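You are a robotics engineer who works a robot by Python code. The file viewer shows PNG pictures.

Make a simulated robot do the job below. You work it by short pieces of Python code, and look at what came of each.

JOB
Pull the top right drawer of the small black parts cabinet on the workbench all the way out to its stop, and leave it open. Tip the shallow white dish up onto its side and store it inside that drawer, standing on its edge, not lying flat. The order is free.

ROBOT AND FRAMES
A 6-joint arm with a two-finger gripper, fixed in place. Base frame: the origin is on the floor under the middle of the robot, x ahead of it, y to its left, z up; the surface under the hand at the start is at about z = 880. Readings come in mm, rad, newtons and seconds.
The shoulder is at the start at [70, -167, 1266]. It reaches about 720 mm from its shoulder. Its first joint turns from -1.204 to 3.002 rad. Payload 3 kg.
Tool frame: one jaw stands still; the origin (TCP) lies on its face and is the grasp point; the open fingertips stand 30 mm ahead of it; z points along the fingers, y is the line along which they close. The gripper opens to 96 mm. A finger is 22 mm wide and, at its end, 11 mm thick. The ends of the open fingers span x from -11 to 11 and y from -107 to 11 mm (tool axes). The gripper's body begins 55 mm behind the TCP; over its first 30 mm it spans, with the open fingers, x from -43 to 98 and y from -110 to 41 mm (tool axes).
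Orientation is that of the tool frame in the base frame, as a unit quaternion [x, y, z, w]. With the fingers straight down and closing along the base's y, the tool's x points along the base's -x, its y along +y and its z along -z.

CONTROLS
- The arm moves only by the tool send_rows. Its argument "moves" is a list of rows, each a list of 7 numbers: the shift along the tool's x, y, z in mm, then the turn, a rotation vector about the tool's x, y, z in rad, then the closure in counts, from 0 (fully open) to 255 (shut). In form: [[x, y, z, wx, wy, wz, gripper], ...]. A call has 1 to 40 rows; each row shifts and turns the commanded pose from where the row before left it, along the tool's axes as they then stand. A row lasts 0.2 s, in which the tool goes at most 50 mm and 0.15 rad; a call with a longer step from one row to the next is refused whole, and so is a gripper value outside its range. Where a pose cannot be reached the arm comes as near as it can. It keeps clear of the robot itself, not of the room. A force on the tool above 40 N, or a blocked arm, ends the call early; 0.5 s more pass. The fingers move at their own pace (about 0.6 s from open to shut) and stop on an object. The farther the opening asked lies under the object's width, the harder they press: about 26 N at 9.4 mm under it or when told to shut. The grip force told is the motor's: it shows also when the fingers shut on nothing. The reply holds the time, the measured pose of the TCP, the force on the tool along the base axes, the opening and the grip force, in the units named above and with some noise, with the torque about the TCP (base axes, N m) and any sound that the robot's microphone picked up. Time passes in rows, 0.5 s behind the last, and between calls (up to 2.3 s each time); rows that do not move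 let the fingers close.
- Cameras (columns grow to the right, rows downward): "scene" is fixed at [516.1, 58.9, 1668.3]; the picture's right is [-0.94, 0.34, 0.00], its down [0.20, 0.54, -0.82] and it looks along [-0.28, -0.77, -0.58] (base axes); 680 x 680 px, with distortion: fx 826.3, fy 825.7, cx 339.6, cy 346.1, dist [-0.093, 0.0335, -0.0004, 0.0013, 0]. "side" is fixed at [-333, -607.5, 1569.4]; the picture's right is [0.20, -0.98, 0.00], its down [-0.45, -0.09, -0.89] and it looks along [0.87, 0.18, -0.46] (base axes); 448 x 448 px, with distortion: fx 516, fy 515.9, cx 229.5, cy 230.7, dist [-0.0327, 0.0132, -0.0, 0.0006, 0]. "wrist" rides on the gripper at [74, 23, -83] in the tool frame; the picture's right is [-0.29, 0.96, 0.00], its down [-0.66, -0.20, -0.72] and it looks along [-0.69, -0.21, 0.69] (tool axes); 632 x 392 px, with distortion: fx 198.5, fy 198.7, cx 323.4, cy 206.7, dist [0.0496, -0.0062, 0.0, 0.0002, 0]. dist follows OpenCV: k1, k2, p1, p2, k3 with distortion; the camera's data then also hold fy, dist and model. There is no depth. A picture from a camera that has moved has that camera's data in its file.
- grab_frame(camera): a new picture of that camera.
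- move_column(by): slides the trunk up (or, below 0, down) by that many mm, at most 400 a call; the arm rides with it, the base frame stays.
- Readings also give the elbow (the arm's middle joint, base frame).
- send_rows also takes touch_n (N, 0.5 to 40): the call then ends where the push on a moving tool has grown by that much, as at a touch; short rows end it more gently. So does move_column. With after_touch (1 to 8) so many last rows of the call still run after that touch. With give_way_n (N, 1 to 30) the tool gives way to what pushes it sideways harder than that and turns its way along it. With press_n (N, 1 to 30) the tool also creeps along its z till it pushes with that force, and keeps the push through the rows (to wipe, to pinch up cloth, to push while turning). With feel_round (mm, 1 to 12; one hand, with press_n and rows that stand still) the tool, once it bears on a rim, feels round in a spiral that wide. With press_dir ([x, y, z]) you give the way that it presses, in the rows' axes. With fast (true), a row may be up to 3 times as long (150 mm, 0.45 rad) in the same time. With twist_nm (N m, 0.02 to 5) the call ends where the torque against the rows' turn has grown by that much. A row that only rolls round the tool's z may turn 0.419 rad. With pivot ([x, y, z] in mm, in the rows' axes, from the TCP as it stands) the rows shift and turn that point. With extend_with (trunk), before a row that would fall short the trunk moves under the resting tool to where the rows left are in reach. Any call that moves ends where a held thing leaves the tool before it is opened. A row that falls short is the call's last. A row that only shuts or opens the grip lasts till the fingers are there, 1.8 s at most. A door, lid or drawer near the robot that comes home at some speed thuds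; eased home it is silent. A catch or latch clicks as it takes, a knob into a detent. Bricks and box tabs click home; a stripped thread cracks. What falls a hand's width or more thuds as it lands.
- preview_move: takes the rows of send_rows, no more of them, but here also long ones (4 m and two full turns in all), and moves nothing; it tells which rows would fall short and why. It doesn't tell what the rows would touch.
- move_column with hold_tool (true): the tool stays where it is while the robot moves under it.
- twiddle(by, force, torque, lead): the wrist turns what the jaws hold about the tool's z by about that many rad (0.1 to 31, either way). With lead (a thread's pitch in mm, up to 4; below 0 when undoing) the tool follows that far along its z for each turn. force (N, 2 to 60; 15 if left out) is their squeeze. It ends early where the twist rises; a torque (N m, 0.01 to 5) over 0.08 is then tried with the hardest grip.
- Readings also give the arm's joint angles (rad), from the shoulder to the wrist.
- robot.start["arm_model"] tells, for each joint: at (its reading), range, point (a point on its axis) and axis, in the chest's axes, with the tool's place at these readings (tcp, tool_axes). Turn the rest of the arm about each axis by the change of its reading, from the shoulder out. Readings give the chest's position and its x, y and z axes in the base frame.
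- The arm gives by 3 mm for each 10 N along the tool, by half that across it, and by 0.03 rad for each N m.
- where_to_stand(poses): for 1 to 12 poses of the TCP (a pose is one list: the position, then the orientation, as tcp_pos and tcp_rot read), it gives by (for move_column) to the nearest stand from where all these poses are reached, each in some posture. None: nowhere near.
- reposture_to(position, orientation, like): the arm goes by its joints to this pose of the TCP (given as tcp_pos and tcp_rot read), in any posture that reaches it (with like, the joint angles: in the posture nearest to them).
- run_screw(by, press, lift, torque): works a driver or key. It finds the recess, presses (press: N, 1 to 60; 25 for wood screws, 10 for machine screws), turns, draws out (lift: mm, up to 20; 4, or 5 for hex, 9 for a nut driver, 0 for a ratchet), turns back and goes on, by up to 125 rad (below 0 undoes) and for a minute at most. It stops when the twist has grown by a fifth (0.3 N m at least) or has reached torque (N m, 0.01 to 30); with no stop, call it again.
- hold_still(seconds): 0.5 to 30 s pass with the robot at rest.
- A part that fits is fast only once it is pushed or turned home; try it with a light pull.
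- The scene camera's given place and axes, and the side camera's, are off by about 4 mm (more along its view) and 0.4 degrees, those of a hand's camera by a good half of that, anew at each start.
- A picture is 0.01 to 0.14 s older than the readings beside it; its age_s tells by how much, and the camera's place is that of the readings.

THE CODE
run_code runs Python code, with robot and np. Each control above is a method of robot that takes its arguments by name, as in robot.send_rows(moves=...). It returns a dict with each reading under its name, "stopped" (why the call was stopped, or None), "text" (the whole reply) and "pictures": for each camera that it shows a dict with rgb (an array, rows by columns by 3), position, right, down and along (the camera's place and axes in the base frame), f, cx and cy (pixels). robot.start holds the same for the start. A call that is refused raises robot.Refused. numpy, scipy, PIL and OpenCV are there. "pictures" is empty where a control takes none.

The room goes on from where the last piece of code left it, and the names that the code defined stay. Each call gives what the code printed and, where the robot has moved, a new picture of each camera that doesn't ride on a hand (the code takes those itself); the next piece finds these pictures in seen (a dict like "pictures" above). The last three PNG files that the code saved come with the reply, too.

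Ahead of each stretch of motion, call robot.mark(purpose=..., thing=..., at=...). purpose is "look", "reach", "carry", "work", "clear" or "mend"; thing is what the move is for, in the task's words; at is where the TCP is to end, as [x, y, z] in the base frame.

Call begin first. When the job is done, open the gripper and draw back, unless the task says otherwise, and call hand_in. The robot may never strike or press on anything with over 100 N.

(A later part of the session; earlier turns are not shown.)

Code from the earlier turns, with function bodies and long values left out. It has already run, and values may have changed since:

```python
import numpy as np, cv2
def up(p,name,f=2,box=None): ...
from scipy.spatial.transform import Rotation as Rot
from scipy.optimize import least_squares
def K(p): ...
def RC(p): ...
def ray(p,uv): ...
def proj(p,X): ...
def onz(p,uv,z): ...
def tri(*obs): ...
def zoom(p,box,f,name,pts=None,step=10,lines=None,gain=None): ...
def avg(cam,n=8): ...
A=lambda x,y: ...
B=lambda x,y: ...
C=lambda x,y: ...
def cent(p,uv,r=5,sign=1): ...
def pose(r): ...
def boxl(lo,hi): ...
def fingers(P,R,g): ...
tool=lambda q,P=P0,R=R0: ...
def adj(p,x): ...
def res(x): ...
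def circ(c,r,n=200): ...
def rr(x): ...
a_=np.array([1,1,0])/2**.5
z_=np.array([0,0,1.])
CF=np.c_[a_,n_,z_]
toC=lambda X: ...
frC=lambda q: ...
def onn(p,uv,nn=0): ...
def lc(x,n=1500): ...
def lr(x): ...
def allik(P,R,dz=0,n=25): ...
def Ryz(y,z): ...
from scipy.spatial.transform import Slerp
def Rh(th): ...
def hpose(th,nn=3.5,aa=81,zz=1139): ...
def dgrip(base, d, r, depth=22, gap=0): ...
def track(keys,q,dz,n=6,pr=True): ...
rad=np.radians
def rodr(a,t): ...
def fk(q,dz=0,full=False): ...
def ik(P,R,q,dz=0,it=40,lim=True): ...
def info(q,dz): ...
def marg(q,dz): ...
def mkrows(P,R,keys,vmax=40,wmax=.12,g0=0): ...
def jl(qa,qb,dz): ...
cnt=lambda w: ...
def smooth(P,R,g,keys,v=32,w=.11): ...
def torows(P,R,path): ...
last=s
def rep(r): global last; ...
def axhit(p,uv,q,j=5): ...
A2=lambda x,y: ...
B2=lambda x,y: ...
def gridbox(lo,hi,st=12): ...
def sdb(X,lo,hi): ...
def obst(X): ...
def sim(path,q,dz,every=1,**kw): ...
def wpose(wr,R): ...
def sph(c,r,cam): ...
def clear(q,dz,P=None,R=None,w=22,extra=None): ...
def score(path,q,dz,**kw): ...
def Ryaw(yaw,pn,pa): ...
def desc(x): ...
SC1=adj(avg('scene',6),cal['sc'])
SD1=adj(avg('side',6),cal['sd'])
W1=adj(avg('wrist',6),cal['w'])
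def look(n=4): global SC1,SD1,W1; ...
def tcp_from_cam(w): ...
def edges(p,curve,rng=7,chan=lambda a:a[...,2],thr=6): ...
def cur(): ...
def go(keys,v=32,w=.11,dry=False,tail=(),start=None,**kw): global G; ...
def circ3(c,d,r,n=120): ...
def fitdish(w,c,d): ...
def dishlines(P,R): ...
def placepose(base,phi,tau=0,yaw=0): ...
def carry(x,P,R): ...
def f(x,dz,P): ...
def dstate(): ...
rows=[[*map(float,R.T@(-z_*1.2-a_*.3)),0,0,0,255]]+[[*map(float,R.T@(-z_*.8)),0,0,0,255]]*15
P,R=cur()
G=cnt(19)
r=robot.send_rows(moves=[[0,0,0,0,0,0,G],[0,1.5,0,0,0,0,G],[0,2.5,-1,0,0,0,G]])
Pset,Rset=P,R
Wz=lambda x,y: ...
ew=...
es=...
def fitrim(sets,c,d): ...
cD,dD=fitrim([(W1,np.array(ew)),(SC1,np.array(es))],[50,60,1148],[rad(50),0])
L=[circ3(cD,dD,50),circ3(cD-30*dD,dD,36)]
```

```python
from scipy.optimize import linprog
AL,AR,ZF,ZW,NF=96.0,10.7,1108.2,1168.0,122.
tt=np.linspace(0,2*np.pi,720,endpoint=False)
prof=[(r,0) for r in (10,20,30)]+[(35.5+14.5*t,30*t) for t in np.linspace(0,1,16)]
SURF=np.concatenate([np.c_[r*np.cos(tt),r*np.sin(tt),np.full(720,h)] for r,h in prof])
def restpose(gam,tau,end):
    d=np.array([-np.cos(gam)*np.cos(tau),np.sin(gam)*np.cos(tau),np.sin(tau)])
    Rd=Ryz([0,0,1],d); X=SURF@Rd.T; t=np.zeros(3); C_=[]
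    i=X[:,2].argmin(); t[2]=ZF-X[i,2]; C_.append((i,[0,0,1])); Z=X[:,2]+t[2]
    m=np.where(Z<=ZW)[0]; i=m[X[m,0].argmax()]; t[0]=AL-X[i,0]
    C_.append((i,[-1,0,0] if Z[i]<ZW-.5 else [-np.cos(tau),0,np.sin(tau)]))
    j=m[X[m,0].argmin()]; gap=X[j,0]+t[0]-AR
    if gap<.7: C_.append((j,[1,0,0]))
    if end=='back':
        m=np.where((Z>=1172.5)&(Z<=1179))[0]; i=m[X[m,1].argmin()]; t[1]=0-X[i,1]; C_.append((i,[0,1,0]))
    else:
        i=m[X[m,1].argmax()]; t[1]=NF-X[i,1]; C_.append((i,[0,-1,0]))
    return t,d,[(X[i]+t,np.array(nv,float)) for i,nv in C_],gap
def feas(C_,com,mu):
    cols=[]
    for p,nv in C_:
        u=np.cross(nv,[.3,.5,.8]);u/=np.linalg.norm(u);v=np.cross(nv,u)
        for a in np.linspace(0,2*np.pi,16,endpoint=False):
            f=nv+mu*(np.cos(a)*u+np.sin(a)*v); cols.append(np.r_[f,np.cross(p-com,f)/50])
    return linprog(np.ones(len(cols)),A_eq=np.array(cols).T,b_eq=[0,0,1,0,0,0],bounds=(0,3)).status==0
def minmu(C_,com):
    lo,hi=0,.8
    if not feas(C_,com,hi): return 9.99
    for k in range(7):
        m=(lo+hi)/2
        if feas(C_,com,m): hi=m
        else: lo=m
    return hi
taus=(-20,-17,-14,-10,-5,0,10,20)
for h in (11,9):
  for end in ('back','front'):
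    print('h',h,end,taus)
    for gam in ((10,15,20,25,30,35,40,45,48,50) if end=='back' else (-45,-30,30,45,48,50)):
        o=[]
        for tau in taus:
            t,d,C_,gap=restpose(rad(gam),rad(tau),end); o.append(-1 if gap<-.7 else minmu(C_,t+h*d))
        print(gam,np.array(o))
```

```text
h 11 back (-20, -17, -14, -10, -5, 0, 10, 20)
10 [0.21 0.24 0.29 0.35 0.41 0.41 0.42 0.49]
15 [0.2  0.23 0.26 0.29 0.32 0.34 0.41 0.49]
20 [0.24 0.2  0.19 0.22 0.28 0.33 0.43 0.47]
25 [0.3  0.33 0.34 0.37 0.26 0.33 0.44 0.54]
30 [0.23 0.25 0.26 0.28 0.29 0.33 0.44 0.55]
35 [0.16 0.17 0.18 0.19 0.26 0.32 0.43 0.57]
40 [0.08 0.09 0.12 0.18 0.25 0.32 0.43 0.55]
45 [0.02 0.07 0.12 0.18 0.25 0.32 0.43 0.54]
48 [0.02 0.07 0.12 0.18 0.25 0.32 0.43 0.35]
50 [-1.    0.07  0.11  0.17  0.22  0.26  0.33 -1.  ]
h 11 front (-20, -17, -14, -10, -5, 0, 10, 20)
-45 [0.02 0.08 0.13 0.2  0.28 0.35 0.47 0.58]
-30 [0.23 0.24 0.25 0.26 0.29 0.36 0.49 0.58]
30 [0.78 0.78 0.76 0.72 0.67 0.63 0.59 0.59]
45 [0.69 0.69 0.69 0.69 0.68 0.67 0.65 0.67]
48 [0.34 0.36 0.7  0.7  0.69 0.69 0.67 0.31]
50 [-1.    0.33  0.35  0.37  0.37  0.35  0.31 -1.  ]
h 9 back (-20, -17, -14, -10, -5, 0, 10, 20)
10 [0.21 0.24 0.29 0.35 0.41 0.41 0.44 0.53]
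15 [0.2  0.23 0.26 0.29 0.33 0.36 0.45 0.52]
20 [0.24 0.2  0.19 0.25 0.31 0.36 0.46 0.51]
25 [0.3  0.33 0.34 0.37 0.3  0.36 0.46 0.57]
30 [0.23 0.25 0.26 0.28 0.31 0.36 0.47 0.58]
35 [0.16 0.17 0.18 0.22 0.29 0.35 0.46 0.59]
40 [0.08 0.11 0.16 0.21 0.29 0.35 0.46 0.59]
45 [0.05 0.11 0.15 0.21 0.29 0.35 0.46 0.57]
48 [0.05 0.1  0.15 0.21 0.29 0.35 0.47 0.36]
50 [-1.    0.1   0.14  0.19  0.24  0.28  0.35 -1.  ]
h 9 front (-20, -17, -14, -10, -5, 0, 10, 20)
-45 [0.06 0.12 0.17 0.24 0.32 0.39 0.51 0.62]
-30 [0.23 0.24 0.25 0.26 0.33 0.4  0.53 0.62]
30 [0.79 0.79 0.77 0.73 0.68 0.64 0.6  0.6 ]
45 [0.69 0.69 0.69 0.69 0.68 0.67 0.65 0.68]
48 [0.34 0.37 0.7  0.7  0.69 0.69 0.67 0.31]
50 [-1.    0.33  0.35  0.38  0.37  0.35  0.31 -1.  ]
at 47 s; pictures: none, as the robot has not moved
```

```python
BETA=rad(24.9); dz=45
def dgrip2(crim,d,r,depth,gap=0):
    r=r-d*(r@d); r/=np.linalg.norm(r); return dgrip(crim-30*d,d,r,depth,gap)
def rdirf(d,phi):
    u=z_-d*(z_@d);u/=np.linalg.norm(u); h=np.cross(d,u); return np.cos(phi)*u+np.sin(phi)*h   # h = +n for d = -a
for ph in (-10,0,10,20):
    Pq,Rq=dgrip2(cD,dD,rdirf(dD,rad(ph)),16); q,e=ik(Pq,Rq,[.94,.64,0,1,.3,-1.77,.39],dz); print('regrip',ph,round(e,3),info(q,dz),toC(Pq+30*Rq[:,2]))
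def corner(gam,sig,side):
    t,d,C_,gap=restpose(rad(gam),-rad(sig),'back')
    if side=='R': t[0]=AL+AR-t[0]; d[0]*=-1
    return frC(t+30*d),CF@d
for ph in (-30,-15,0,15,30):
  for dz_ in (0,45,95):
    c,d=corner(44,14,'R'); Pq,Rq=dgrip2(c,d,rdirf(d,rad(ph)),16)
    q,e=ik(Pq,Rq,[.7,.4,0,1.2,-1.1,-1.8,3],dz_,lim=False); print('R',ph,dz_,round(e,3),info(q,dz_),clear(q,dz_,w=12))
for ph in (-30,-15,0):
  for dz_ in (-150,-200,-250,-300):
    c,d=corner(42,14,'L'); Pq,Rq=dgrip2(c,d,rdirf(d,rad(ph)),16)
    q,e=ik(Pq,Rq,[1.18,1.32,0,1.33,1.76,-1.61,.41],dz_); print('L',ph,dz_,round(e,3),info(q,dz_),clear(q,dz_,w=12))
```

```text
regrip -10 0.069 [ 1.49  0.65  0.47  0.33 -2.01  0.24] sv 0.07 elb [  58.  303. 1321.] wr [  43.   40. 1383.] [  91.95   53.7  1170.47]
regrip 0 0.12 [ 1.26  0.72  0.83  0.55 -2.01  0.25] sv 0.18 elb [  39.  303. 1277.] wr [  35.   53. 1384.] [  91.42   61.21 1170.89]
regrip 10 0.135 [ 1.04  0.81  1.16  0.79 -2.01  0.28] sv 0.26 elb [   6.  310. 1243.] wr [  30.   77. 1383.] [  89.89   68.58 1170.47]
regrip 20 0.021 [ 0.83  0.95  1.39  1.02 -2.01  0.28] sv 0.27 elb [ -36.  320. 1229.] wr [  23.   99. 1378.] [  87.41   75.59 1169.22]
R -30 0 0.0 [ 0.42  0.5   1.7  -0.86 -1.53  3.11] sv 0.45 elb [  17.  392. 1066.] wr [ 160.  237. 1226.] [(-7, 'body-drw'), (-1, 'fing-drw')]
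R -30 45 0.0 [ 0.32  0.48  1.65 -0.9  -1.48  3.25] sv 0.47 elb [   6.  410. 1098.] wr [ 159.  237. 1226.] [(-7, 'body-drw'), (-1, 'fing-drw')]
R -30 95 0.0 [ 0.23  0.44  1.57 -0.95 -1.41  3.4 ] sv 0.48 elb [   0.  428. 1136.] wr [ 159.  237. 1226.] [(-7, 'body-drw'), (-1, 'fing-drw')]
R -15 0 0.0 [ 0.57  0.41  1.53 -0.96 -1.57  2.85] sv 0.48 elb [  56.  381. 1079.] wr [ 185.  216. 1239.] [(-1, 'body-drw'), (4, 'fing-drw')]
R -15 45 0.0 [ 0.47  0.4   1.5  -0.97 -1.53  2.98] sv 0.48 elb [  44.  397. 1108.] wr [ 185.  216. 1239.] [(-1, 'body-drw'), (4, 'fing-drw')]
R -15 95 0.0 [ 0.39  0.38  1.43 -1.   -1.47  3.12] sv 0.47 elb [  37.  413. 1145.] wr [ 185.  216. 1239.] [(-1, 'body-drw'), (4, 'fing-drw')]
R 0 0 0.0 [ 0.71  0.35  1.33 -1.07 -1.59  2.66] sv 0.45 elb [  86.  372. 1097.] wr [ 210.  191. 1244.] [(7, 'body-drw'), (8, 'fing-drw')]
R 0 45 0.0 [ 0.62  0.34  1.3  -1.07 -1.56  2.78] sv 0.45 elb [  76.  385. 1125.] wr [ 210.  191. 1244.] [(7, 'body-drw'), (8, 'fing-drw')]
R 0 95 0.0 [ 0.54  0.33  1.22 -1.08 -1.52  2.92] sv 0.43 elb [  69.  398. 1161.] wr [ 210.  191. 1244.] [(7, 'body-drw'), (8, 'fing-drw')]
R 15 0 0.0 [ 0.84  0.31  1.08 -1.17 -1.61  2.52] sv 0.39 elb [ 108.  363. 1119.] wr [ 233.  165. 1239.] [(4, 'fing-drw'), (13, 'body-drw')]
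R 15 45 0.0 [ 0.75  0.3   1.05 -1.17 -1.59  2.64] sv 0.38 elb [ 101.  373. 1147.] wr [ 233.  165. 1239.] [(4, 'fing-drw'), (13, 'body-drw')]
R 15 95 0.0 [ 0.69  0.29  0.96 -1.17 -1.55  2.78] sv 0.35 elb [  97.  383. 1184.] wr [ 233.  165. 1239.] [(4, 'fing-drw'), (13, 'body-drw')]
R 30 0 0.0 [ 0.96  0.29  0.79 -1.28 -1.62  2.43] sv 0.30 elb [ 126.  355. 1145.] wr [ 254.  139. 1226.] [(-4, 'body-cab'), (-1, 'fing-drw')]
R 30 45 0.0 [ 0.9   0.28  0.74 -1.27 -1.61  2.55] sv 0.28 elb [ 123.  362. 1175.] wr [ 254.  139. 1226.] [(-4, 'body-cab'), (-1, 'fing-drw')]
R 30 95 0.0 [ 0.86  0.26  0.61 -1.27 -1.58  2.71] sv 0.23 elb [ 122.  367. 1217.] wr [ 254.  139. 1226.] [(-4, 'body-cab'), (-1, 'fing-drw')]
L -30 -150 0.131 [ 0.31  1.85  1.1   2.72 -0.89  1.11] sv 0.09 elb [-154.  383. 1193.] wr [-132.  119. 1251.] [(-4, 'body-drw'), (23, 'fing-cab')]
L -30 -200 0.0 [ 0.64  1.71  1.18  2.32 -1.04  1.39] sv 0.03 elb [-162.  380. 1111.] wr [-150.  132. 1226.] [(-1, 'fing-drw'), (15, 'body-drw')]
L -30 -250 0.0 [ 1.54  1.15  1.06  1.39 -1.59  1.57] sv 0.16 elb [ -73.  319. 1040.] wr [-150.  132. 1226.] [(-1, 'fing-drw'), (15, 'body-drw')]
L -30 -300 0.0 [ 2.17  0.88  0.57  0.81 -1.71  1.35] sv 0.07 elb [ -36.  335. 1083.] wr [-150.  132. 1226.] [(-1, 'fing-drw'), (15, 'body-drw')]
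L -15 -150 0.163 [ 0.65  1.64  1.35  2.02 -0.9   1.37] sv 0.00 elb [-155.  371. 1146.] wr [-109.  135. 1277.] [(-5, 'body-drw'), (36, 'fing-cab')]
L -15 -200 0.122 [ 0.85  1.54  1.45  1.77 -1.05  1.57] sv 0.03 elb [-147.  362. 1082.] wr [-104.  157. 1259.] [(-10, 'body-drw'), (25, 'fing-drw')]
L -15 -250 0.0 [ 1.36  1.24  1.29  1.41 -1.49  1.52] sv 0.17 elb [ -90.  325. 1025.] wr [-131.  159. 1239.] [(4, 'fing-drw'), (15, 'body-drw')]
L -15 -300 0.0 [ 1.89  0.92  0.98  0.93 -1.74  1.36] sv 0.19 elb [ -26.  316. 1041.] wr [-131.  159. 1239.] [(4, 'fing-drw'), (15, 'body-drw')]
L 0 -150 0.283 [ 0.85  1.35  1.61  1.44 -1.12  1.56] sv 0.12 elb [-116.  340. 1099.] wr [ -40.  160. 1291.] [(-22, 'body-drw'), (37, 'fing-cab')]
L 0 -200 0.184 [ 0.59  1.81  1.62  1.82 -0.78  1.59] sv 0.12 elb [-167.  392. 1132.] wr [ -61.  187. 1281.] [(-19, 'body-drw'), (41, 'fing-drw')]
L 0 -250 0.0 [ 1.1   1.41  1.51  1.48 -1.28  1.48] sv 0.09 elb [-127.  346. 1021.] wr [-108.  186. 1244.] [(8, 'body-drw'), (8, 'fing-drw')]
L 0 -300 0.0 [ 1.7   0.96  1.25  0.95 -1.71  1.3 ] sv 0.24 elb [ -27.  309. 1013.] wr [-108.  186. 1244.] [(8, 'body-drw'), (8, 'fing-drw')]
at 47 s; pictures: none, as the robot has not moved
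```

```python
def obst(X):
    X=toC(X)
    return dict(cab=np.minimum(np.minimum(sdb(X,(0,-160,1172),(400,0,1180)),sdb(X,(100,-160,880),(400,0,1180))),sdb(X,(0,-160,880),(7,0,1180))),tabs=sdb(X,(122,0,880),(380,16,1145)),
      wl=sdb(X,(AL,-25,1106),(97.6,124,ZW)),wr=sdb(X,(9,-25,1106),(AR,124,ZW)),wf=np.minimum(sdb(X,(9,122,1106),(97.6,125,ZW)),sdb(X,(25,124,1141),(81,141,1144))),
      lamp=np.minimum(np.linalg.norm(X-[-302,52,1218],axis=1)-72,np.linalg.norm(X-[-302,25,1290],axis=1)-50))
TIP=gridbox((-11,0,20),(11,11,30),1)
qc=np.array(last['joint angles']); Pc,Rc=cur()
for ph in (20,25,30,35,40):
    o=[]
    for dep,gp in ((-6,3),(18,0)):
        Pq,Rq=dgrip2(cD,dD,rdirf(dD,rad(ph)),dep,gp); q,e=ik(Pq,Rq,[.8,.95,0,1.4,1,-1.9,.3],dz,lim=False); print(ph,dep,round(e,3),info(q,dz),'wall %.1f'%obst(TIP@Rq.T+Pq)['wl'].min())
PH2=rad(30)
Pq,Rq=dgrip2(cD,dD,rdirf(dD,PH2),-6,3)
def tipkeys(P,R,P1,R1,g,n=4,pt=(0,0,30)):
    sl=Slerp([0,1],Rot.from_matrix([R,R1])); A_=P+R@pt;B_=P1+R1@pt
    return [(A_+(B_-A_)*t-sl(t).as_matrix()@pt,sl(t).as_matrix(),g) for t in np.linspace(0,1,n+1)[1:]]
q=sim(smooth(Pc,Rc,G,tipkeys(Pc,Rc,Pq,Rq,G)),qc,dz)
```

```text
20 -6 0.0 [ 0.9   0.95  1.39  1.01 -2.09  0.28] sv 0.27 elb [ -32.  317. 1237.] wr [  19.  102. 1400.] wall 23.9
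20 18 0.0 [ 0.83  0.95  1.4   1.02 -2.02  0.28] sv 0.27 elb [ -36.  321. 1228.] wr [  23.   98. 1376.] wall 0.8
25 -6 0.0 [ 0.78  1.05  1.5   1.15 -2.    0.28] sv 0.25 elb [ -60.  324. 1238.] wr [  13.  114. 1397.] wall 23.2
25 18 0.0 [ 0.72  1.04  1.49  1.14 -1.93  0.27] sv 0.25 elb [ -61.  328. 1229.] wr [  18.  109. 1373.] wall 0.7
30 -6 0.0 [ 0.64  1.18  1.59  1.31 -1.86  0.27] sv 0.20 elb [ -93.  335. 1248.] wr [   7.  124. 1393.] wall 22.9
30 18 0.0 [ 0.6   1.15  1.57  1.27 -1.8   0.25] sv 0.21 elb [ -90.  336. 1238.] wr [  13.  119. 1370.] wall 0.8
35 -6 0.0 [ 0.42  1.41  1.66  1.52 -1.6   0.24] sv 0.09 elb [-132.  351. 1285.] wr [   0.  134. 1388.] wall 22.9
35 18 0.0 [ 0.43  1.32  1.64  1.43 -1.61  0.22] sv 0.14 elb [-122.  348. 1263.] wr [   6.  128. 1366.] wall 0.8
40 -6 0.104 [ 0.22  1.6   1.73  1.66 -1.33  0.21] sv 0.01 elb [-146.  361. 1325.] wr [  12.  144. 1382.] wall 22.8
40 18 0.031 [-0.14  1.95  1.69  1.98 -0.94  0.14] sv 0.18 elb [-122.  363. 1403.] wr [  29.  137. 1361.] wall 1.1
0 e0.00 dq0.07 [ 0.65  1.27  0.97  2.03 -1.59  0.31] sv 0.13 elb [-106.  338. 1265.] wr [-110.   66. 1299.] tip [  86.   64. 1199.] [(23, 'fing-wl'), (30, 'body-wr')]
1 e0.00 dq0.05 [ 0.65  1.27  1.01  1.98 -1.6   0.31] sv 0.14 elb [-107.  338. 1266.] wr [-105.   67. 1308.] tip [  86.   66. 1199.] [(24, 'fing-wl'), (33, 'fing-wr')]
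2 e0.00 dq0.07 [ 0.66  1.27  1.07  1.91 -1.62  0.31] sv 0.15 elb [-107.  338. 1266.] wr [ -96.   70. 1322.] tip [  85.   68. 1198.] [(26, 'fing-wl'), (35, 'fing-wr')]
3 e0.00 dq0.07 [ 0.66  1.27  1.13  1.84 -1.64  0.31] sv 0.15 elb [-107.  338. 1266.] wr [ -86.   73. 1335.] tip [  84.   71. 1196.] [(27, 'fing-wl'), (37, 'fing-wr')]
4 e0.00 dq0.07 [ 0.66  1.27  1.2   1.77 -1.66  0.31] sv 0.16 elb [-106.  338. 1266.] wr [ -75.   78. 1348.] tip [  84.   73. 1195.] [(28, 'fing-wl'), (38, 'fing-wr')]
5 e0.00 dq0.07 [ 0.66  1.27  1.26  1.7  -1.68  0.31] sv 0.17 elb [-106.  338. 1265.] wr [ -63.   83. 1359.] tip [  83.   76. 1194.] [(28, 'fing-wl'), (40, 'fing-wr')]
6 e0.00 dq0.07 [ 0.65  1.26  1.33  1.63 -1.71  0.3 ] sv 0.17 elb [-105.  338. 1264.] wr [ -50.   90. 1368.] tip [  82.   78. 1193.] [(28, 'fing-wl'), (40, 'fing-wf')]
7 e0.00 dq0.07 [ 0.65  1.25  1.4   1.55 -1.74  0.3 ] sv 0.18 elb [-103.  337. 1261.] wr [ -36.   97. 1377.] tip [  81.   80. 1192.] [(27, 'fing-wl'), (37, 'fing-wf')]
8 e0.00 dq0.08 [ 0.65  1.23  1.46  1.48 -1.77  0.29] sv 0.18 elb [-101.  337. 1258.] wr [ -22.  105. 1384.] tip [  81.   83. 1191.] [(26, 'fing-wl'), (34, 'fing-wf')]
9 e0.00 dq0.08 [ 0.65  1.21  1.52  1.39 -1.81  0.28] sv 0.19 elb [ -97.  336. 1254.] wr [  -8.  114. 1389.] tip [  80.   85. 1189.] [(24, 'fing-wl'), (30, 'fing-wf')]
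10 e0.00 dq0.06 [ 0.64  1.19  1.57  1.34 -1.84  0.27] sv 0.20 elb [ -95.  335. 1250.] wr [   2.  121. 1392.] tip [  79.   87. 1189.] [(23, 'fing-wl'), (28, 'fing-wf')]
11 e0.00 dq0.03 [ 0.64  1.18  1.59  1.31 -1.86  0.27] sv 0.20 elb [ -93.  335. 1248.] wr [   7.  124. 1393.] tip [  79.   87. 1188.] [(23, 'fing-wl'), (27, 'fing-wf')]
at 47 s; pictures: none, as the robot has not moved
```

```python
PH2=rad(28)
Pq,Rq=dgrip2(cD,dD,rdirf(dD,PH2),17,0)
cT2=Rq.T@(cD-Pq); dT2=Rq.T@dD
def dpts(c,d): return np.r_[circ3(c,d,50,60),circ3(c-10*d,d,45.2,50),circ3(c-20*d,d,40.3,50),circ3(c-30*d,d,35.5,50)]
def pose_for(c,d,phi,cT_,dT_):
    R=Ryz(rdirf(d,phi),d)@Ryz([0,1,0],dT_).T; return c-R@cT_,R
def dvec(gam,tau): return CF@np.array([-np.cos(rad(gam))*np.cos(rad(tau)),np.sin(rad(gam))*np.cos(rad(tau)),np.sin(rad(tau))])
def swing(cT_,dT_):
    K_=[]
    for m,gam,tau,ph in (([56,60,1207],15,47,20),([54,62,1216],55,35,12),([52,62,1222],95,15,7),([52,58,1218],125,-3,5),([51,51,1214],138,-14,4)):
        d=dvec(gam,tau); K_.append((*pose_for(frC(m)+15*d,d,rad(ph),cT_,dT_),255))
    return K_
q,e=ik(Pq+50*z_,Rq,[.6,1.15,0,1.57,1.27,-1.8,.25],95)
q=sim(smooth(Pq+50*z_,Rq,255,swing(cT2,dT2)),q,95,extra=dpts(cT2,dT2))
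for gam in (40,42,45):
  c,d=corner(gam,14,'R'); print(toC(c-15*d))
  for ph in (0,4,8):
    Pf,Rf=pose_for(c,d,rad(ph),cT2,dT2); q,e=ik(Pf,Rf,q,45); print(gam,ph,e.round(3),info(q,45),clear(q,45,Pf,Rf,w=16))
```

```text
0 e0.00 dq0.03 [ 0.66  1.09  1.54  1.2  -1.87  0.29] sv 0.24 elb [ -76.  332. 1283.] wr [  16.  115. 1424.] tip [  86.   79. 1218.] [(5, 'dish-wr'), (14, 'dish-cab')]
1 e0.00 dq0.07 [ 0.68  1.08  1.53  1.17 -1.88  0.36] sv 0.24 elb [ -71.  330. 1282.] wr [  17.  115. 1426.] tip [  87.   77. 1221.] [(7, 'dish-wr'), (17, 'dish-cab')]
2 e0.00 dq0.10 [ 0.71  1.05  1.53  1.13 -1.9   0.46] sv 0.25 elb [ -65.  328. 1280.] wr [  20.  115. 1430.] tip [  88.   74. 1225.] [(10, 'dish-wr'), (20, 'dish-cab')]
3 e0.00 dq0.10 [ 0.74  1.03  1.52  1.08 -1.92  0.55] sv 0.26 elb [ -58.  326. 1279.] wr [  23.  115. 1434.] tip [  88.   71. 1229.] [(12, 'dish-wr'), (23, 'dish-cab')]
4 e0.00 dq0.10 [ 0.76  1.    1.51  1.04 -1.94  0.65] sv 0.27 elb [ -52.  325. 1278.] wr [  25.  116. 1437.] tip [  89.   68. 1232.] [(14, 'dish-wr'), (26, 'dish-cab')]
5 e0.00 dq0.10 [ 0.77  1.    1.51  1.02 -1.94  0.75] sv 0.27 elb [ -50.  324. 1278.] wr [  26.  117. 1440.] tip [  89.   66. 1235.] [(15, 'dish-wr'), (28, 'dish-cab')]
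6 e0.00 dq0.12 [ 0.74  1.03  1.55  1.03 -1.89  0.88] sv 0.26 elb [ -58.  327. 1279.] wr [  25.  121. 1440.] tip [  88.   62. 1238.] [(16, 'dish-wr'), (29, 'dish-cab')]
7 e0.00 dq0.12 [ 0.7   1.06  1.58  1.05 -1.85  1.  ] sv 0.25 elb [ -66.  329. 1280.] wr [  24.  126. 1440.] tip [  87.   59. 1240.] [(17, 'dish-wr'), (29, 'dish-wf')]
8 e0.00 dq0.12 [ 0.67  1.09  1.6   1.05 -1.8   1.12] sv 0.23 elb [ -74.  331. 1282.] wr [  23.  130. 1440.] tip [  85.   56. 1242.] [(17, 'dish-wr'), (29, 'dish-wf')]
9 e0.00 dq0.13 [ 0.63  1.12  1.63  1.06 -1.76  1.25] sv 0.22 elb [ -82.  334. 1285.] wr [  23.  134. 1440.] tip [  83.   53. 1244.] [(17, 'dish-wr'), (28, 'dish-wf')]
10 e0.00 dq0.13 [ 0.59  1.15  1.66  1.06 -1.72  1.37] sv 0.20 elb [ -90.  337. 1288.] wr [  23.  139. 1440.] tip [  80.   51. 1246.] [(18, 'dish-wr'), (27, 'dish-wf')]
11 e0.00 dq0.13 [ 0.55  1.18  1.69  1.06 -1.68  1.5 ] sv 0.18 elb [ -97.  339. 1291.] wr [  24.  144. 1439.] tip [  78.   49. 1248.] [(18, 'dish-wr'), (27, 'dish-wf')]
12 e0.00 dq0.13 [ 0.51  1.21  1.72  1.05 -1.65  1.64] sv 0.16 elb [-103.  342. 1294.] wr [  26.  148. 1439.] tip [  76.   47. 1250.] [(19, 'dish-wr'), (26, 'dish-wf')]
13 e0.00 dq0.17 [ 0.4   1.32  1.78  1.08 -1.53  1.81] sv 0.09 elb [-122.  349. 1311.] wr [  30.  158. 1436.] tip [  74.   46. 1252.] [(20, 'dish-wr'), (26, 'dish-wf')]
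14 e0.02 dq0.51 [-0.03  1.83  1.87  1.35 -1.06  2.18] sv 0.17 elb [-137.  364. 1426.] wr [  58.  171. 1430.] tip [  71.   45. 1254.] [(20, 'dish-wr'), (26, 'dish-wf')]
15 e0.05 dq0.14 [ 0.01  1.75  1.92  1.22 -1.15  2.31] sv 0.14 elb [-142.  363. 1408.] wr [  64.  182. 1429.] tip [  68.   46. 1256.] [(21, 'dish-wr'), (27, 'dish-wf')]
16 e0.06 dq0.52 [ 0.36  1.23  1.9   0.79 -1.6   2.16] sv 0.10 elb [-113.  349. 1288.] wr [  58.  186. 1424.] tip [  65.   46. 1258.] [(21, 'dish-wr'), (28, 'dish-wf')]
17 e0.07 dq0.49 [-0.01  1.72  2.    1.02 -1.24  2.61] sv 0.15 elb [-142.  361. 1399.] wr [  79.  201. 1420.] tip [  63.   47. 1259.] [(22, 'dish-wr'), (28, 'dish-wl')]
18 e0.05 dq0.14 [ 0.02  1.61  2.03  0.88 -1.36  2.7 ] sv 0.11 elb [-145.  360. 1373.] wr [  81.  210. 1413.] tip [  60.   48. 1261.] [(22, 'dish-wr'), (26, 'dish-wl')]
19 e0.01 dq0.35 [ 0.22  1.26  2.01  0.57 -1.61  2.56] sv 0.04 elb [-124.  356. 1289.] wr [  75.  214. 1407.] tip [  58.   50. 1262.] [(23, 'dish-wr'), (24, 'dish-wl')]
20 e0.00 dq0.30 [ 0.37  0.98  1.96  0.26 -1.76  2.42] sv 0.18 elb [ -77.  355. 1234.] wr [  87.  219. 1401.] tip [  56.   50. 1263.] [(22, 'dish-wl'), (23, 'dish-wr')]
21 e0.00 dq0.27 [ 0.44  0.79  1.91 -0.   -1.8   2.33] sv 0.28 elb [ -38.  359. 1206.] wr [ 103.  224. 1391.] tip [  54.   51. 1264.] [(21, 'dish-wl'), (23, 'dish-wr')]
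22 e0.00 dq0.23 [ 0.49  0.66  1.85 -0.23 -1.79  2.3 ] sv 0.35 elb [  -7.  365. 1190.] wr [ 121.  227. 1381.] tip [  54.   53. 1264.] [(19, 'dish-wl'), (23, 'dish-wr')]
23 e0.00 dq0.19 [ 0.52  0.56  1.79 -0.43 -1.76  2.31] sv 0.41 elb [  18.  371. 1181.] wr [ 139.  227. 1369.] tip [  54.   54. 1263.] [(18, 'dish-wl'), (23, 'dish-wr')]
24 e0.00 dq0.17 [ 0.54  0.48  1.71 -0.59 -1.72  2.35] sv 0.46 elb [  38.  378. 1175.] wr [ 157.  226. 1358.] tip [  55.   56. 1262.] [(16, 'dish-wl'), (24, 'dish-wr')]
25 e0.00 dq0.15 [ 0.57  0.41  1.62 -0.74 -1.69  2.42] sv 0.48 elb [  54.  382. 1173.] wr [ 175.  222. 1346.] tip [  56.   57. 1261.] [(15, 'dish-wl'), (24, 'dish-wr')]
26 e0.00 dq0.14 [ 0.59  0.37  1.53 -0.88 -1.66  2.51] sv 0.49 elb [  67.  386. 1172.] wr [ 192.  216. 1331.] tip [  57.   57. 1260.] [(16, 'dish-wl'), (24, 'dish-wr')]
27 e0.00 dq0.13 [ 0.61  0.33  1.41 -1.01 -1.64  2.6 ] sv 0.47 elb [  78.  388. 1173.] wr [ 209.  207. 1314.] tip [  58.   57. 1258.] [(17, 'dish-wl'), (22, 'dish-wr')]
28 e0.00 dq0.09 [ 0.63  0.31  1.32 -1.1  -1.63  2.68] sv 0.46 elb [  85.  387. 1176.] wr [ 220.  199. 1303.] tip [  60.   56. 1256.] [(18, 'dish-wl'), (22, 'dish-wr')]
29 e0.00 dq0.05 [ 0.65  0.3   1.27 -1.13 -1.63  2.72] sv 0.44 elb [  89.  387. 1178.] wr [ 225.  195. 1297.] tip [  60.   55. 1256.] [(18, 'dish-wl'), (21, 'dish-wr')]
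[  45.6    34.3  1160.34]
40 0 0.0 [ 0.67  0.33  1.2  -1.11 -1.6   2.82] sv 0.42 elb [  86.  380. 1134.] wr [ 219.  180. 1243.] [(13, 'body-wl'), (14, 'body-wf')]
40 4 0.0 [ 0.71  0.32  1.13 -1.13 -1.6   2.78] sv 0.40 elb [  93.  376. 1140.] wr [ 225.  172. 1243.] [(14, 'fing-wl'), (15, 'body-wl')]
40 8 0.0 [ 0.75  0.31  1.06 -1.15 -1.61  2.75] sv 0.38 elb [  99.  373. 1147.] wr [ 231.  165. 1242.] [(13, 'fing-wl'), (17, 'body-wl')]
[  46.11   33.84 1160.34]
42 0 0.0 [ 0.64  0.34  1.25 -1.09 -1.58  2.8 ] sv 0.43 elb [  81.  382. 1129.] wr [ 214.  185. 1243.] [(11, 'body-wf'), (11, 'body-wl')]
42 4 0.0 [ 0.68  0.33  1.18 -1.11 -1.59  2.76] sv 0.42 elb [  88.  379. 1135.] wr [ 220.  178. 1243.] [(13, 'body-wf'), (13, 'body-wl')]
42 8 0.0 [ 0.72  0.32  1.12 -1.14 -1.59  2.72] sv 0.40 elb [  95.  376. 1141.] wr [ 226.  171. 1242.] [(13, 'fing-wl'), (15, 'body-wf')]
[  46.82   33.07 1160.34]
45 0 0.0 [ 0.6   0.35  1.32 -1.05 -1.55  2.77] sv 0.45 elb [  73.  386. 1123.] wr [ 207.  193. 1243.] [(7, 'body-wf'), (7, 'body-wl')]
45 4 0.0 [ 0.64  0.34  1.26 -1.08 -1.56  2.72] sv 0.44 elb [  80.  383. 1128.] wr [ 213.  186. 1243.] [(9, 'body-wf'), (9, 'body-wl')]
45 8 0.0 [ 0.67  0.33  1.19 -1.11 -1.57  2.68] sv 0.42 elb [  87.  380. 1134.] wr [ 220.  179. 1242.] [(11, 'body-wf'), (11, 'body-wl')]
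at 47 s; pictures: none, as the robot has not moved
```

```python
Pq,Rq=dgrip2(cD,dD,rdirf(dD,PH2),-6,3)
robot.mark(purpose='mend',thing='shallow white dish',at=list(map(float,dgrip2(cD,dD,rdirf(dD,PH2),17,0)[0])))
Pc,Rc=cur()
r=go(tipkeys(Pc,Rc,Pq,Rq,G),start=(Pc,Rc))
look(6); P,R=cur(); print(toC(P),toC(Pq))
L=[circ3(cD,dD,50),circ3(cD-30*dD,dD,36)]+fingers(P,R,last['grip_width'])+[frC([[96,0,1168],[96,60,1168],[96,122,1168],[10,122,1168]])]
zoom(W1,(150,60,400,280),5,'a.png',lines=L); zoom(SC1,(70,370,310,570),5,'b.png',lines=L); zoom(SD1,(205,180,315,290),9,'c.png',lines=L)
```

```text
t: 50.0
tcp_pos: [440.1, -468.0, 1219.3]
tcp_rot: [0.113, 0.976, 0.08, 0.165]
wrist_force: [-0.2, 0.7, 0.8]
torque: [0.01, 0.0, -0.02]
grip_width: 18.8
grip_force: 0.0
joint angles: [0.698, 1.138, 0.0, 1.573, 1.264, -1.916, 0.295]
elbow: [162.8, -404.7, 1244.2]
joints allow a turn about the tool's z of: [2.618, -3.142]
trunk travel left (down, up): [-888.0, 52.0]
chest position: [0.1, -3.7, 1310.8]
chest axes: [[1.0, 0.0, -0.0006], [0.0, 1.0, 0.0028], [0.0006, -0.0028, 1.0]]
cab tcp [  70.64   89.17 1219.3 ] tip [  80.39   84.47 1191.32] F [0.35 0.64 0.8 ]
[  69.2    89.74 1217.84] [  70.58   90.49 1216.81]
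at 50 s; pictures: scene, side, a.png, b.png, c.png
```

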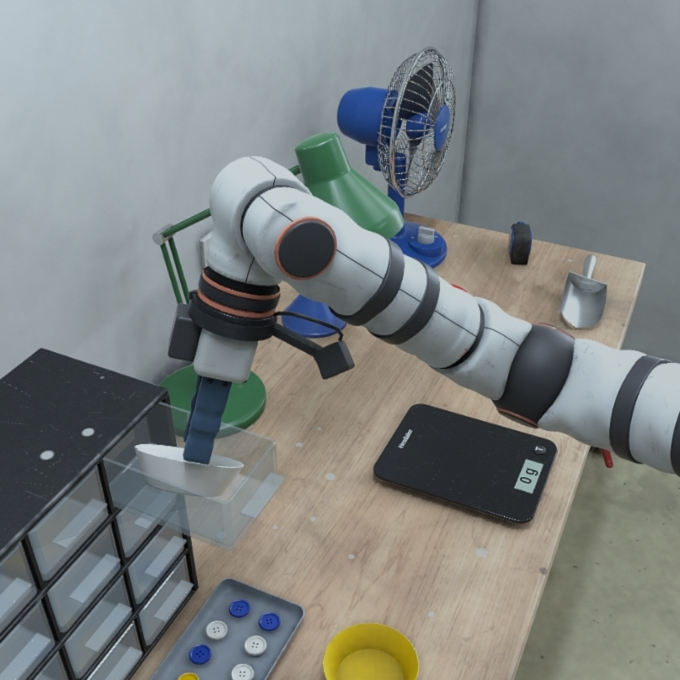

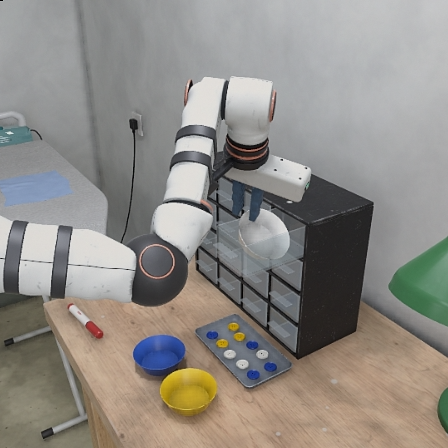

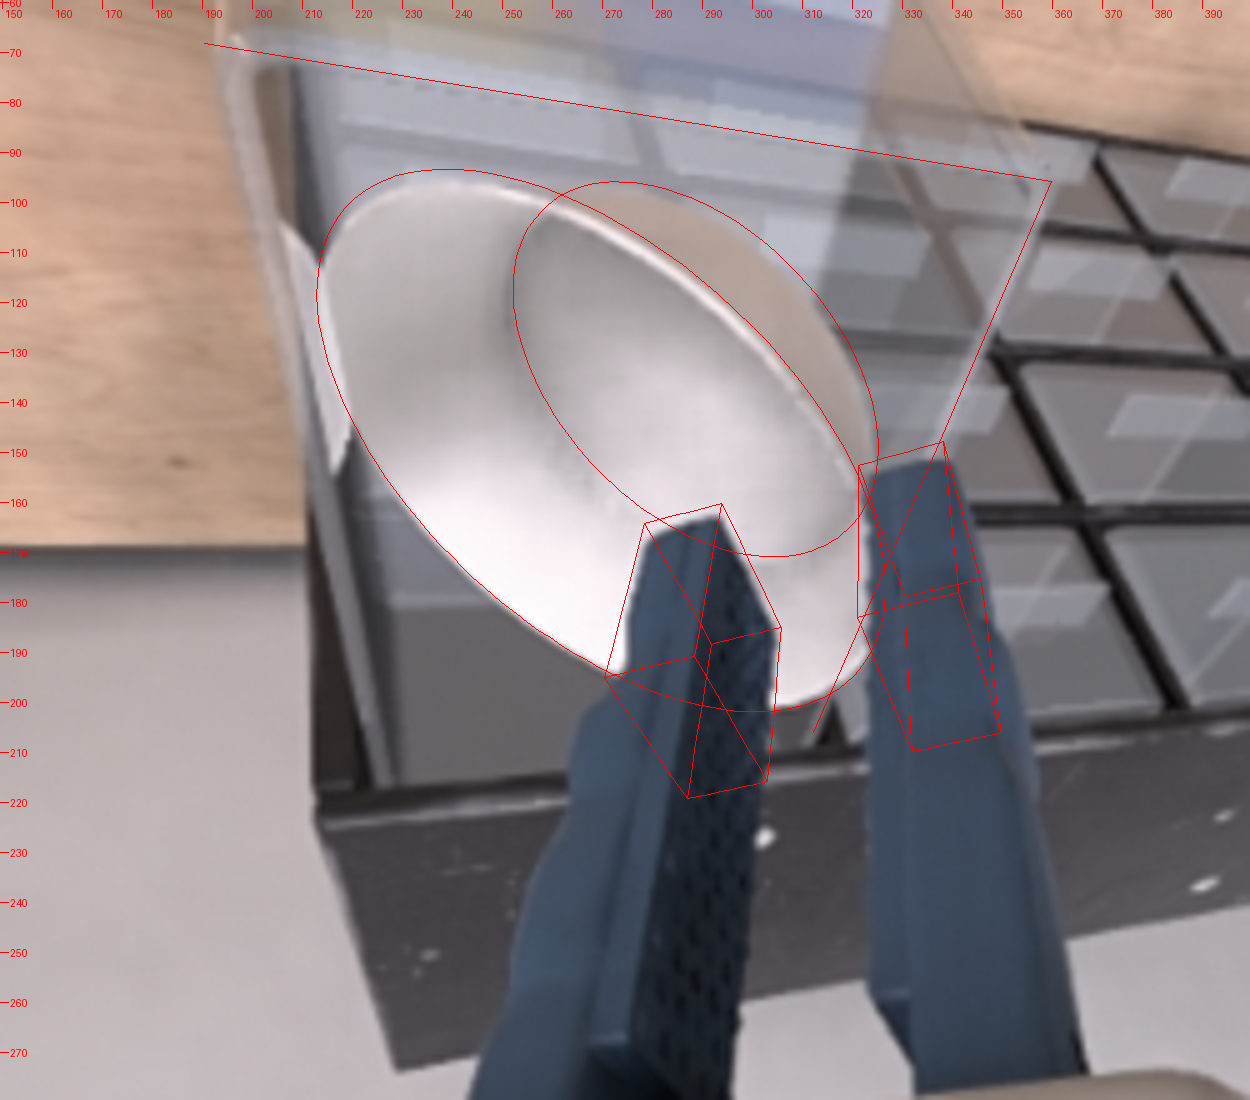

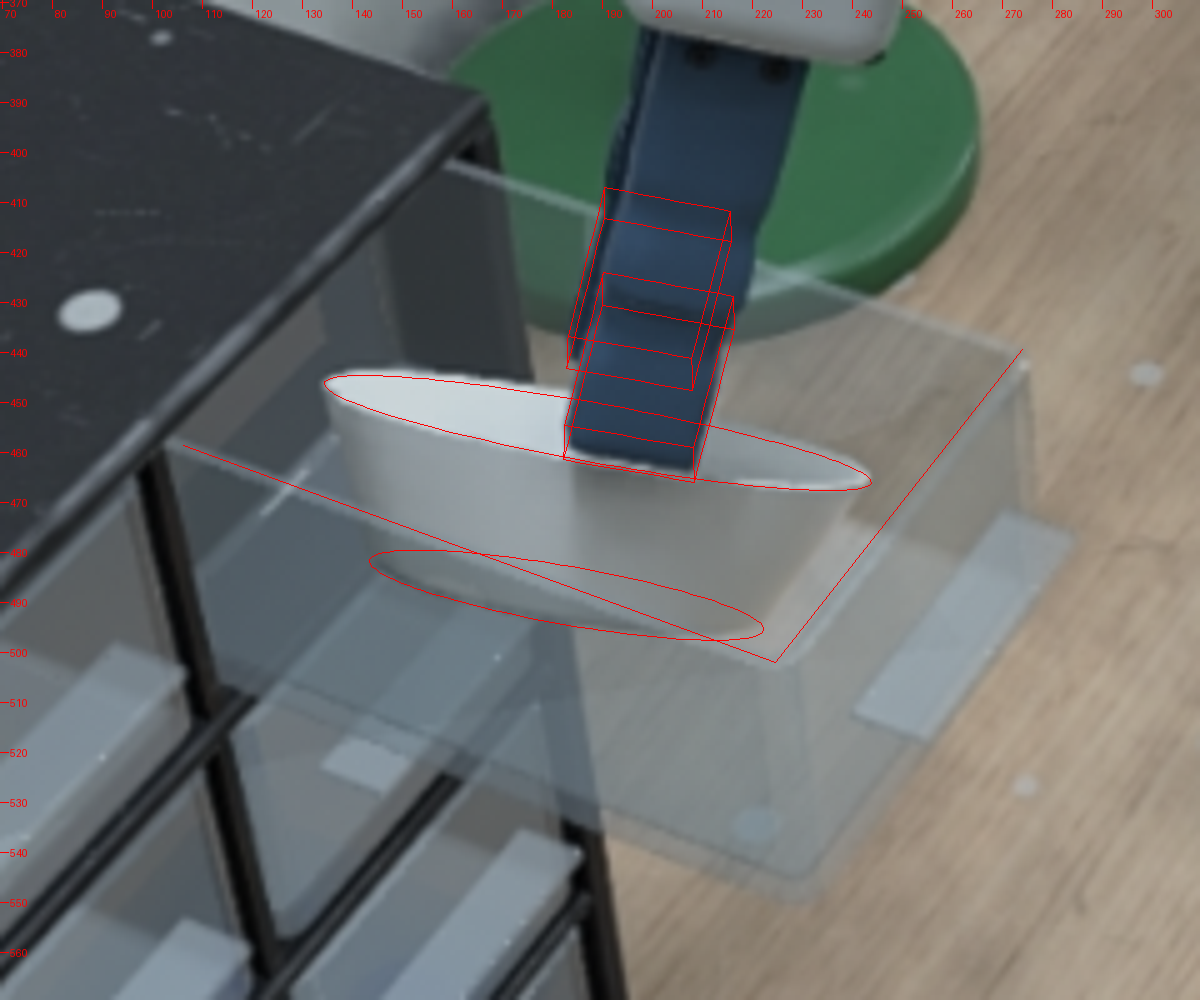

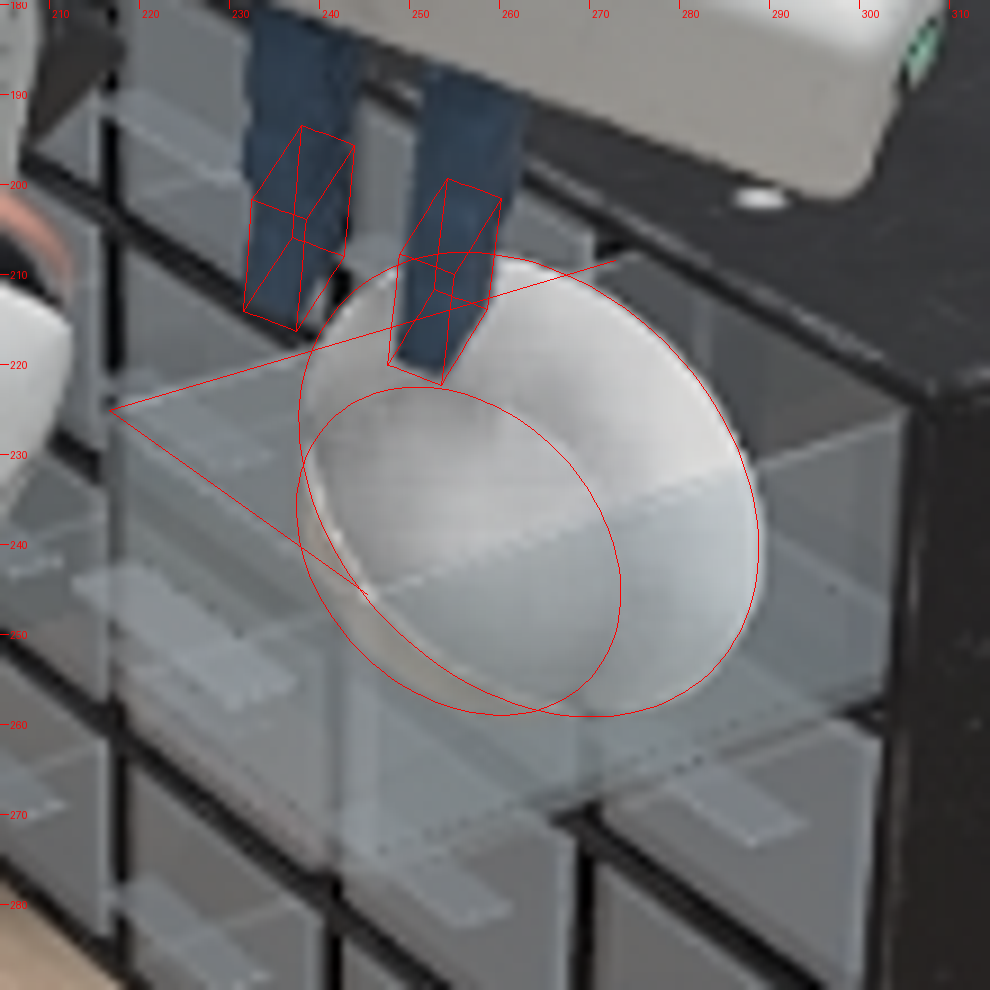

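```python
E=edges(W1,circ3(cD,dD,49.5),4); E=np.array([e for e in E if not (268<e[0]<307 and e[1]>158) and not (e[0]>318 and e[1]>148) and not (e[0]<222 and 105<e[1]<150)])
c2,d2=fitrim([(W1,E)],toC(cD),[rad(50),rad(8)])
Pa_,Ra_=dgrip2(c2,d2,rdirf(d2,PH2),16.5,0); Pb_,Rb_=dgrip2(cD,dD,rdirf(dD,PH2),16.5,0); print(Rb_.T@(Pa_-Pb_))
Pq=Pb_+Rb_@(np.clip(Rb_.T@(Pa_-Pb_),-2,2)*[.5,.5,.3]); Rq=Rb_
robot.mark(purpose='mend',thing='shallow white dish',at=list(map(float,Pq)))
r=go([(Pq+Rq@[0,3.5,-16],Rq,G),(Pq+Rq@[0,.2,0],Rq,cnt(14))],v=8)
print(toC(Pq),toC(cur()[0]))
if not r['stopped'] and np.linalg.norm(r['wrist_force'])<5:
    G=255; r=robot.send_rows(moves=[[0,0,0,0,0,0,G]]*2); rep(r)
look(); P,R=cur()
cT2,dT2,wt,E=fitdish(W1,R.T@(cD-P),R.T@dD); print(R.T@(cD-P),R.T@dD)
cT,dT=cT2,dT2; L=dishlines(P,R)
zoom(wt,(180,80,360,250),6,'a.png',pts=E,lines=[circ3(cT,dT,50),circ3(cT-30*dT,dT,35)]); zoom(SC1,(70,370,310,570),5,'b.png',lines=L); zoom(SD1,(205,180,315,290),9,'c.png',lines=L)
```

```text
rim centre [  49.44   53.63 1152.95] lean, yaw [50.95  7.76] res 0.5988904407712734
[-1.25 -0.65  2.17]
t: 51.4
tcp_pos: [445.8, -467.3, 1195.0]
tcp_rot: [0.114, 0.976, 0.082, 0.165]
wrist_force: [-0.2, -0.1, 0.0]
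torque: [0.01, 0.0, 0.02]
grip_width: 14.8
grip_force: 0.2
joint angles: [0.634, 1.124, 0.0, 1.566, 1.248, -1.852, 0.281]
elbow: [158.8, -403.9, 1238.2]
joints allow a turn about the tool's z of: [2.618, -3.142]
trunk travel left (down, up): [-888.0, 52.0]
chest position: [-0.1, -3.8, 1310.8]
chest axes: [[1.0, 0.0, -0.0005], [0.0, 1.0, 0.0029], [0.0005, -0.0029, 1.0]]
cab tcp [  75.17   85.63 1195.  ] tip [  85.     81.   1167.04] F [-0.21  0.07  0.  ]
[  75.56   84.59 1194.78] [  75.2    85.59 1195.89]
t: 52.4
tcp_pos: [445.6, -469.5, 1195.6]
tcp_rot: [0.115, 0.977, 0.078, 0.163]
wrist_force: [-2.9, -2.9, -0.4]
mean force: [-1.08, -1.74, -0.38]
torque: [-0.07, 0.08, -0.13]
grip_width: 3.4
grip_force: 22.8
joint angles: [0.635, 1.117, 0.0, 1.571, 1.23, -1.861, 0.286]
elbow: [161.5, -404.1, 1233.8]
joints allow a turn about the tool's z of: [2.618, -3.142]
trunk travel left (down, up): [-888.0, 52.0]
chest position: [1.0, -4.8, 1311.1]
chest axes: [[1.0, -0.0003, -0.0001], [0.0003, 1.0, 0.004], [0.0001, -0.004, 1.0]]
cab tcp [  73.47   84.22 1195.6 ] tip [  83.04   79.52 1167.56] F [-4.1  0.  -0.4]
rim c [ -2.61 -42.83  34.4 ] axis [-0.001, -0.406, -0.914] beta 23.934476692184028 res 0.07085138413178882 74
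[ -0.53 -42.25  36.08] [-0.   -0.43 -0.9 ]
at 52 s; pictures: scene, side, a.png, b.png, c.png
```

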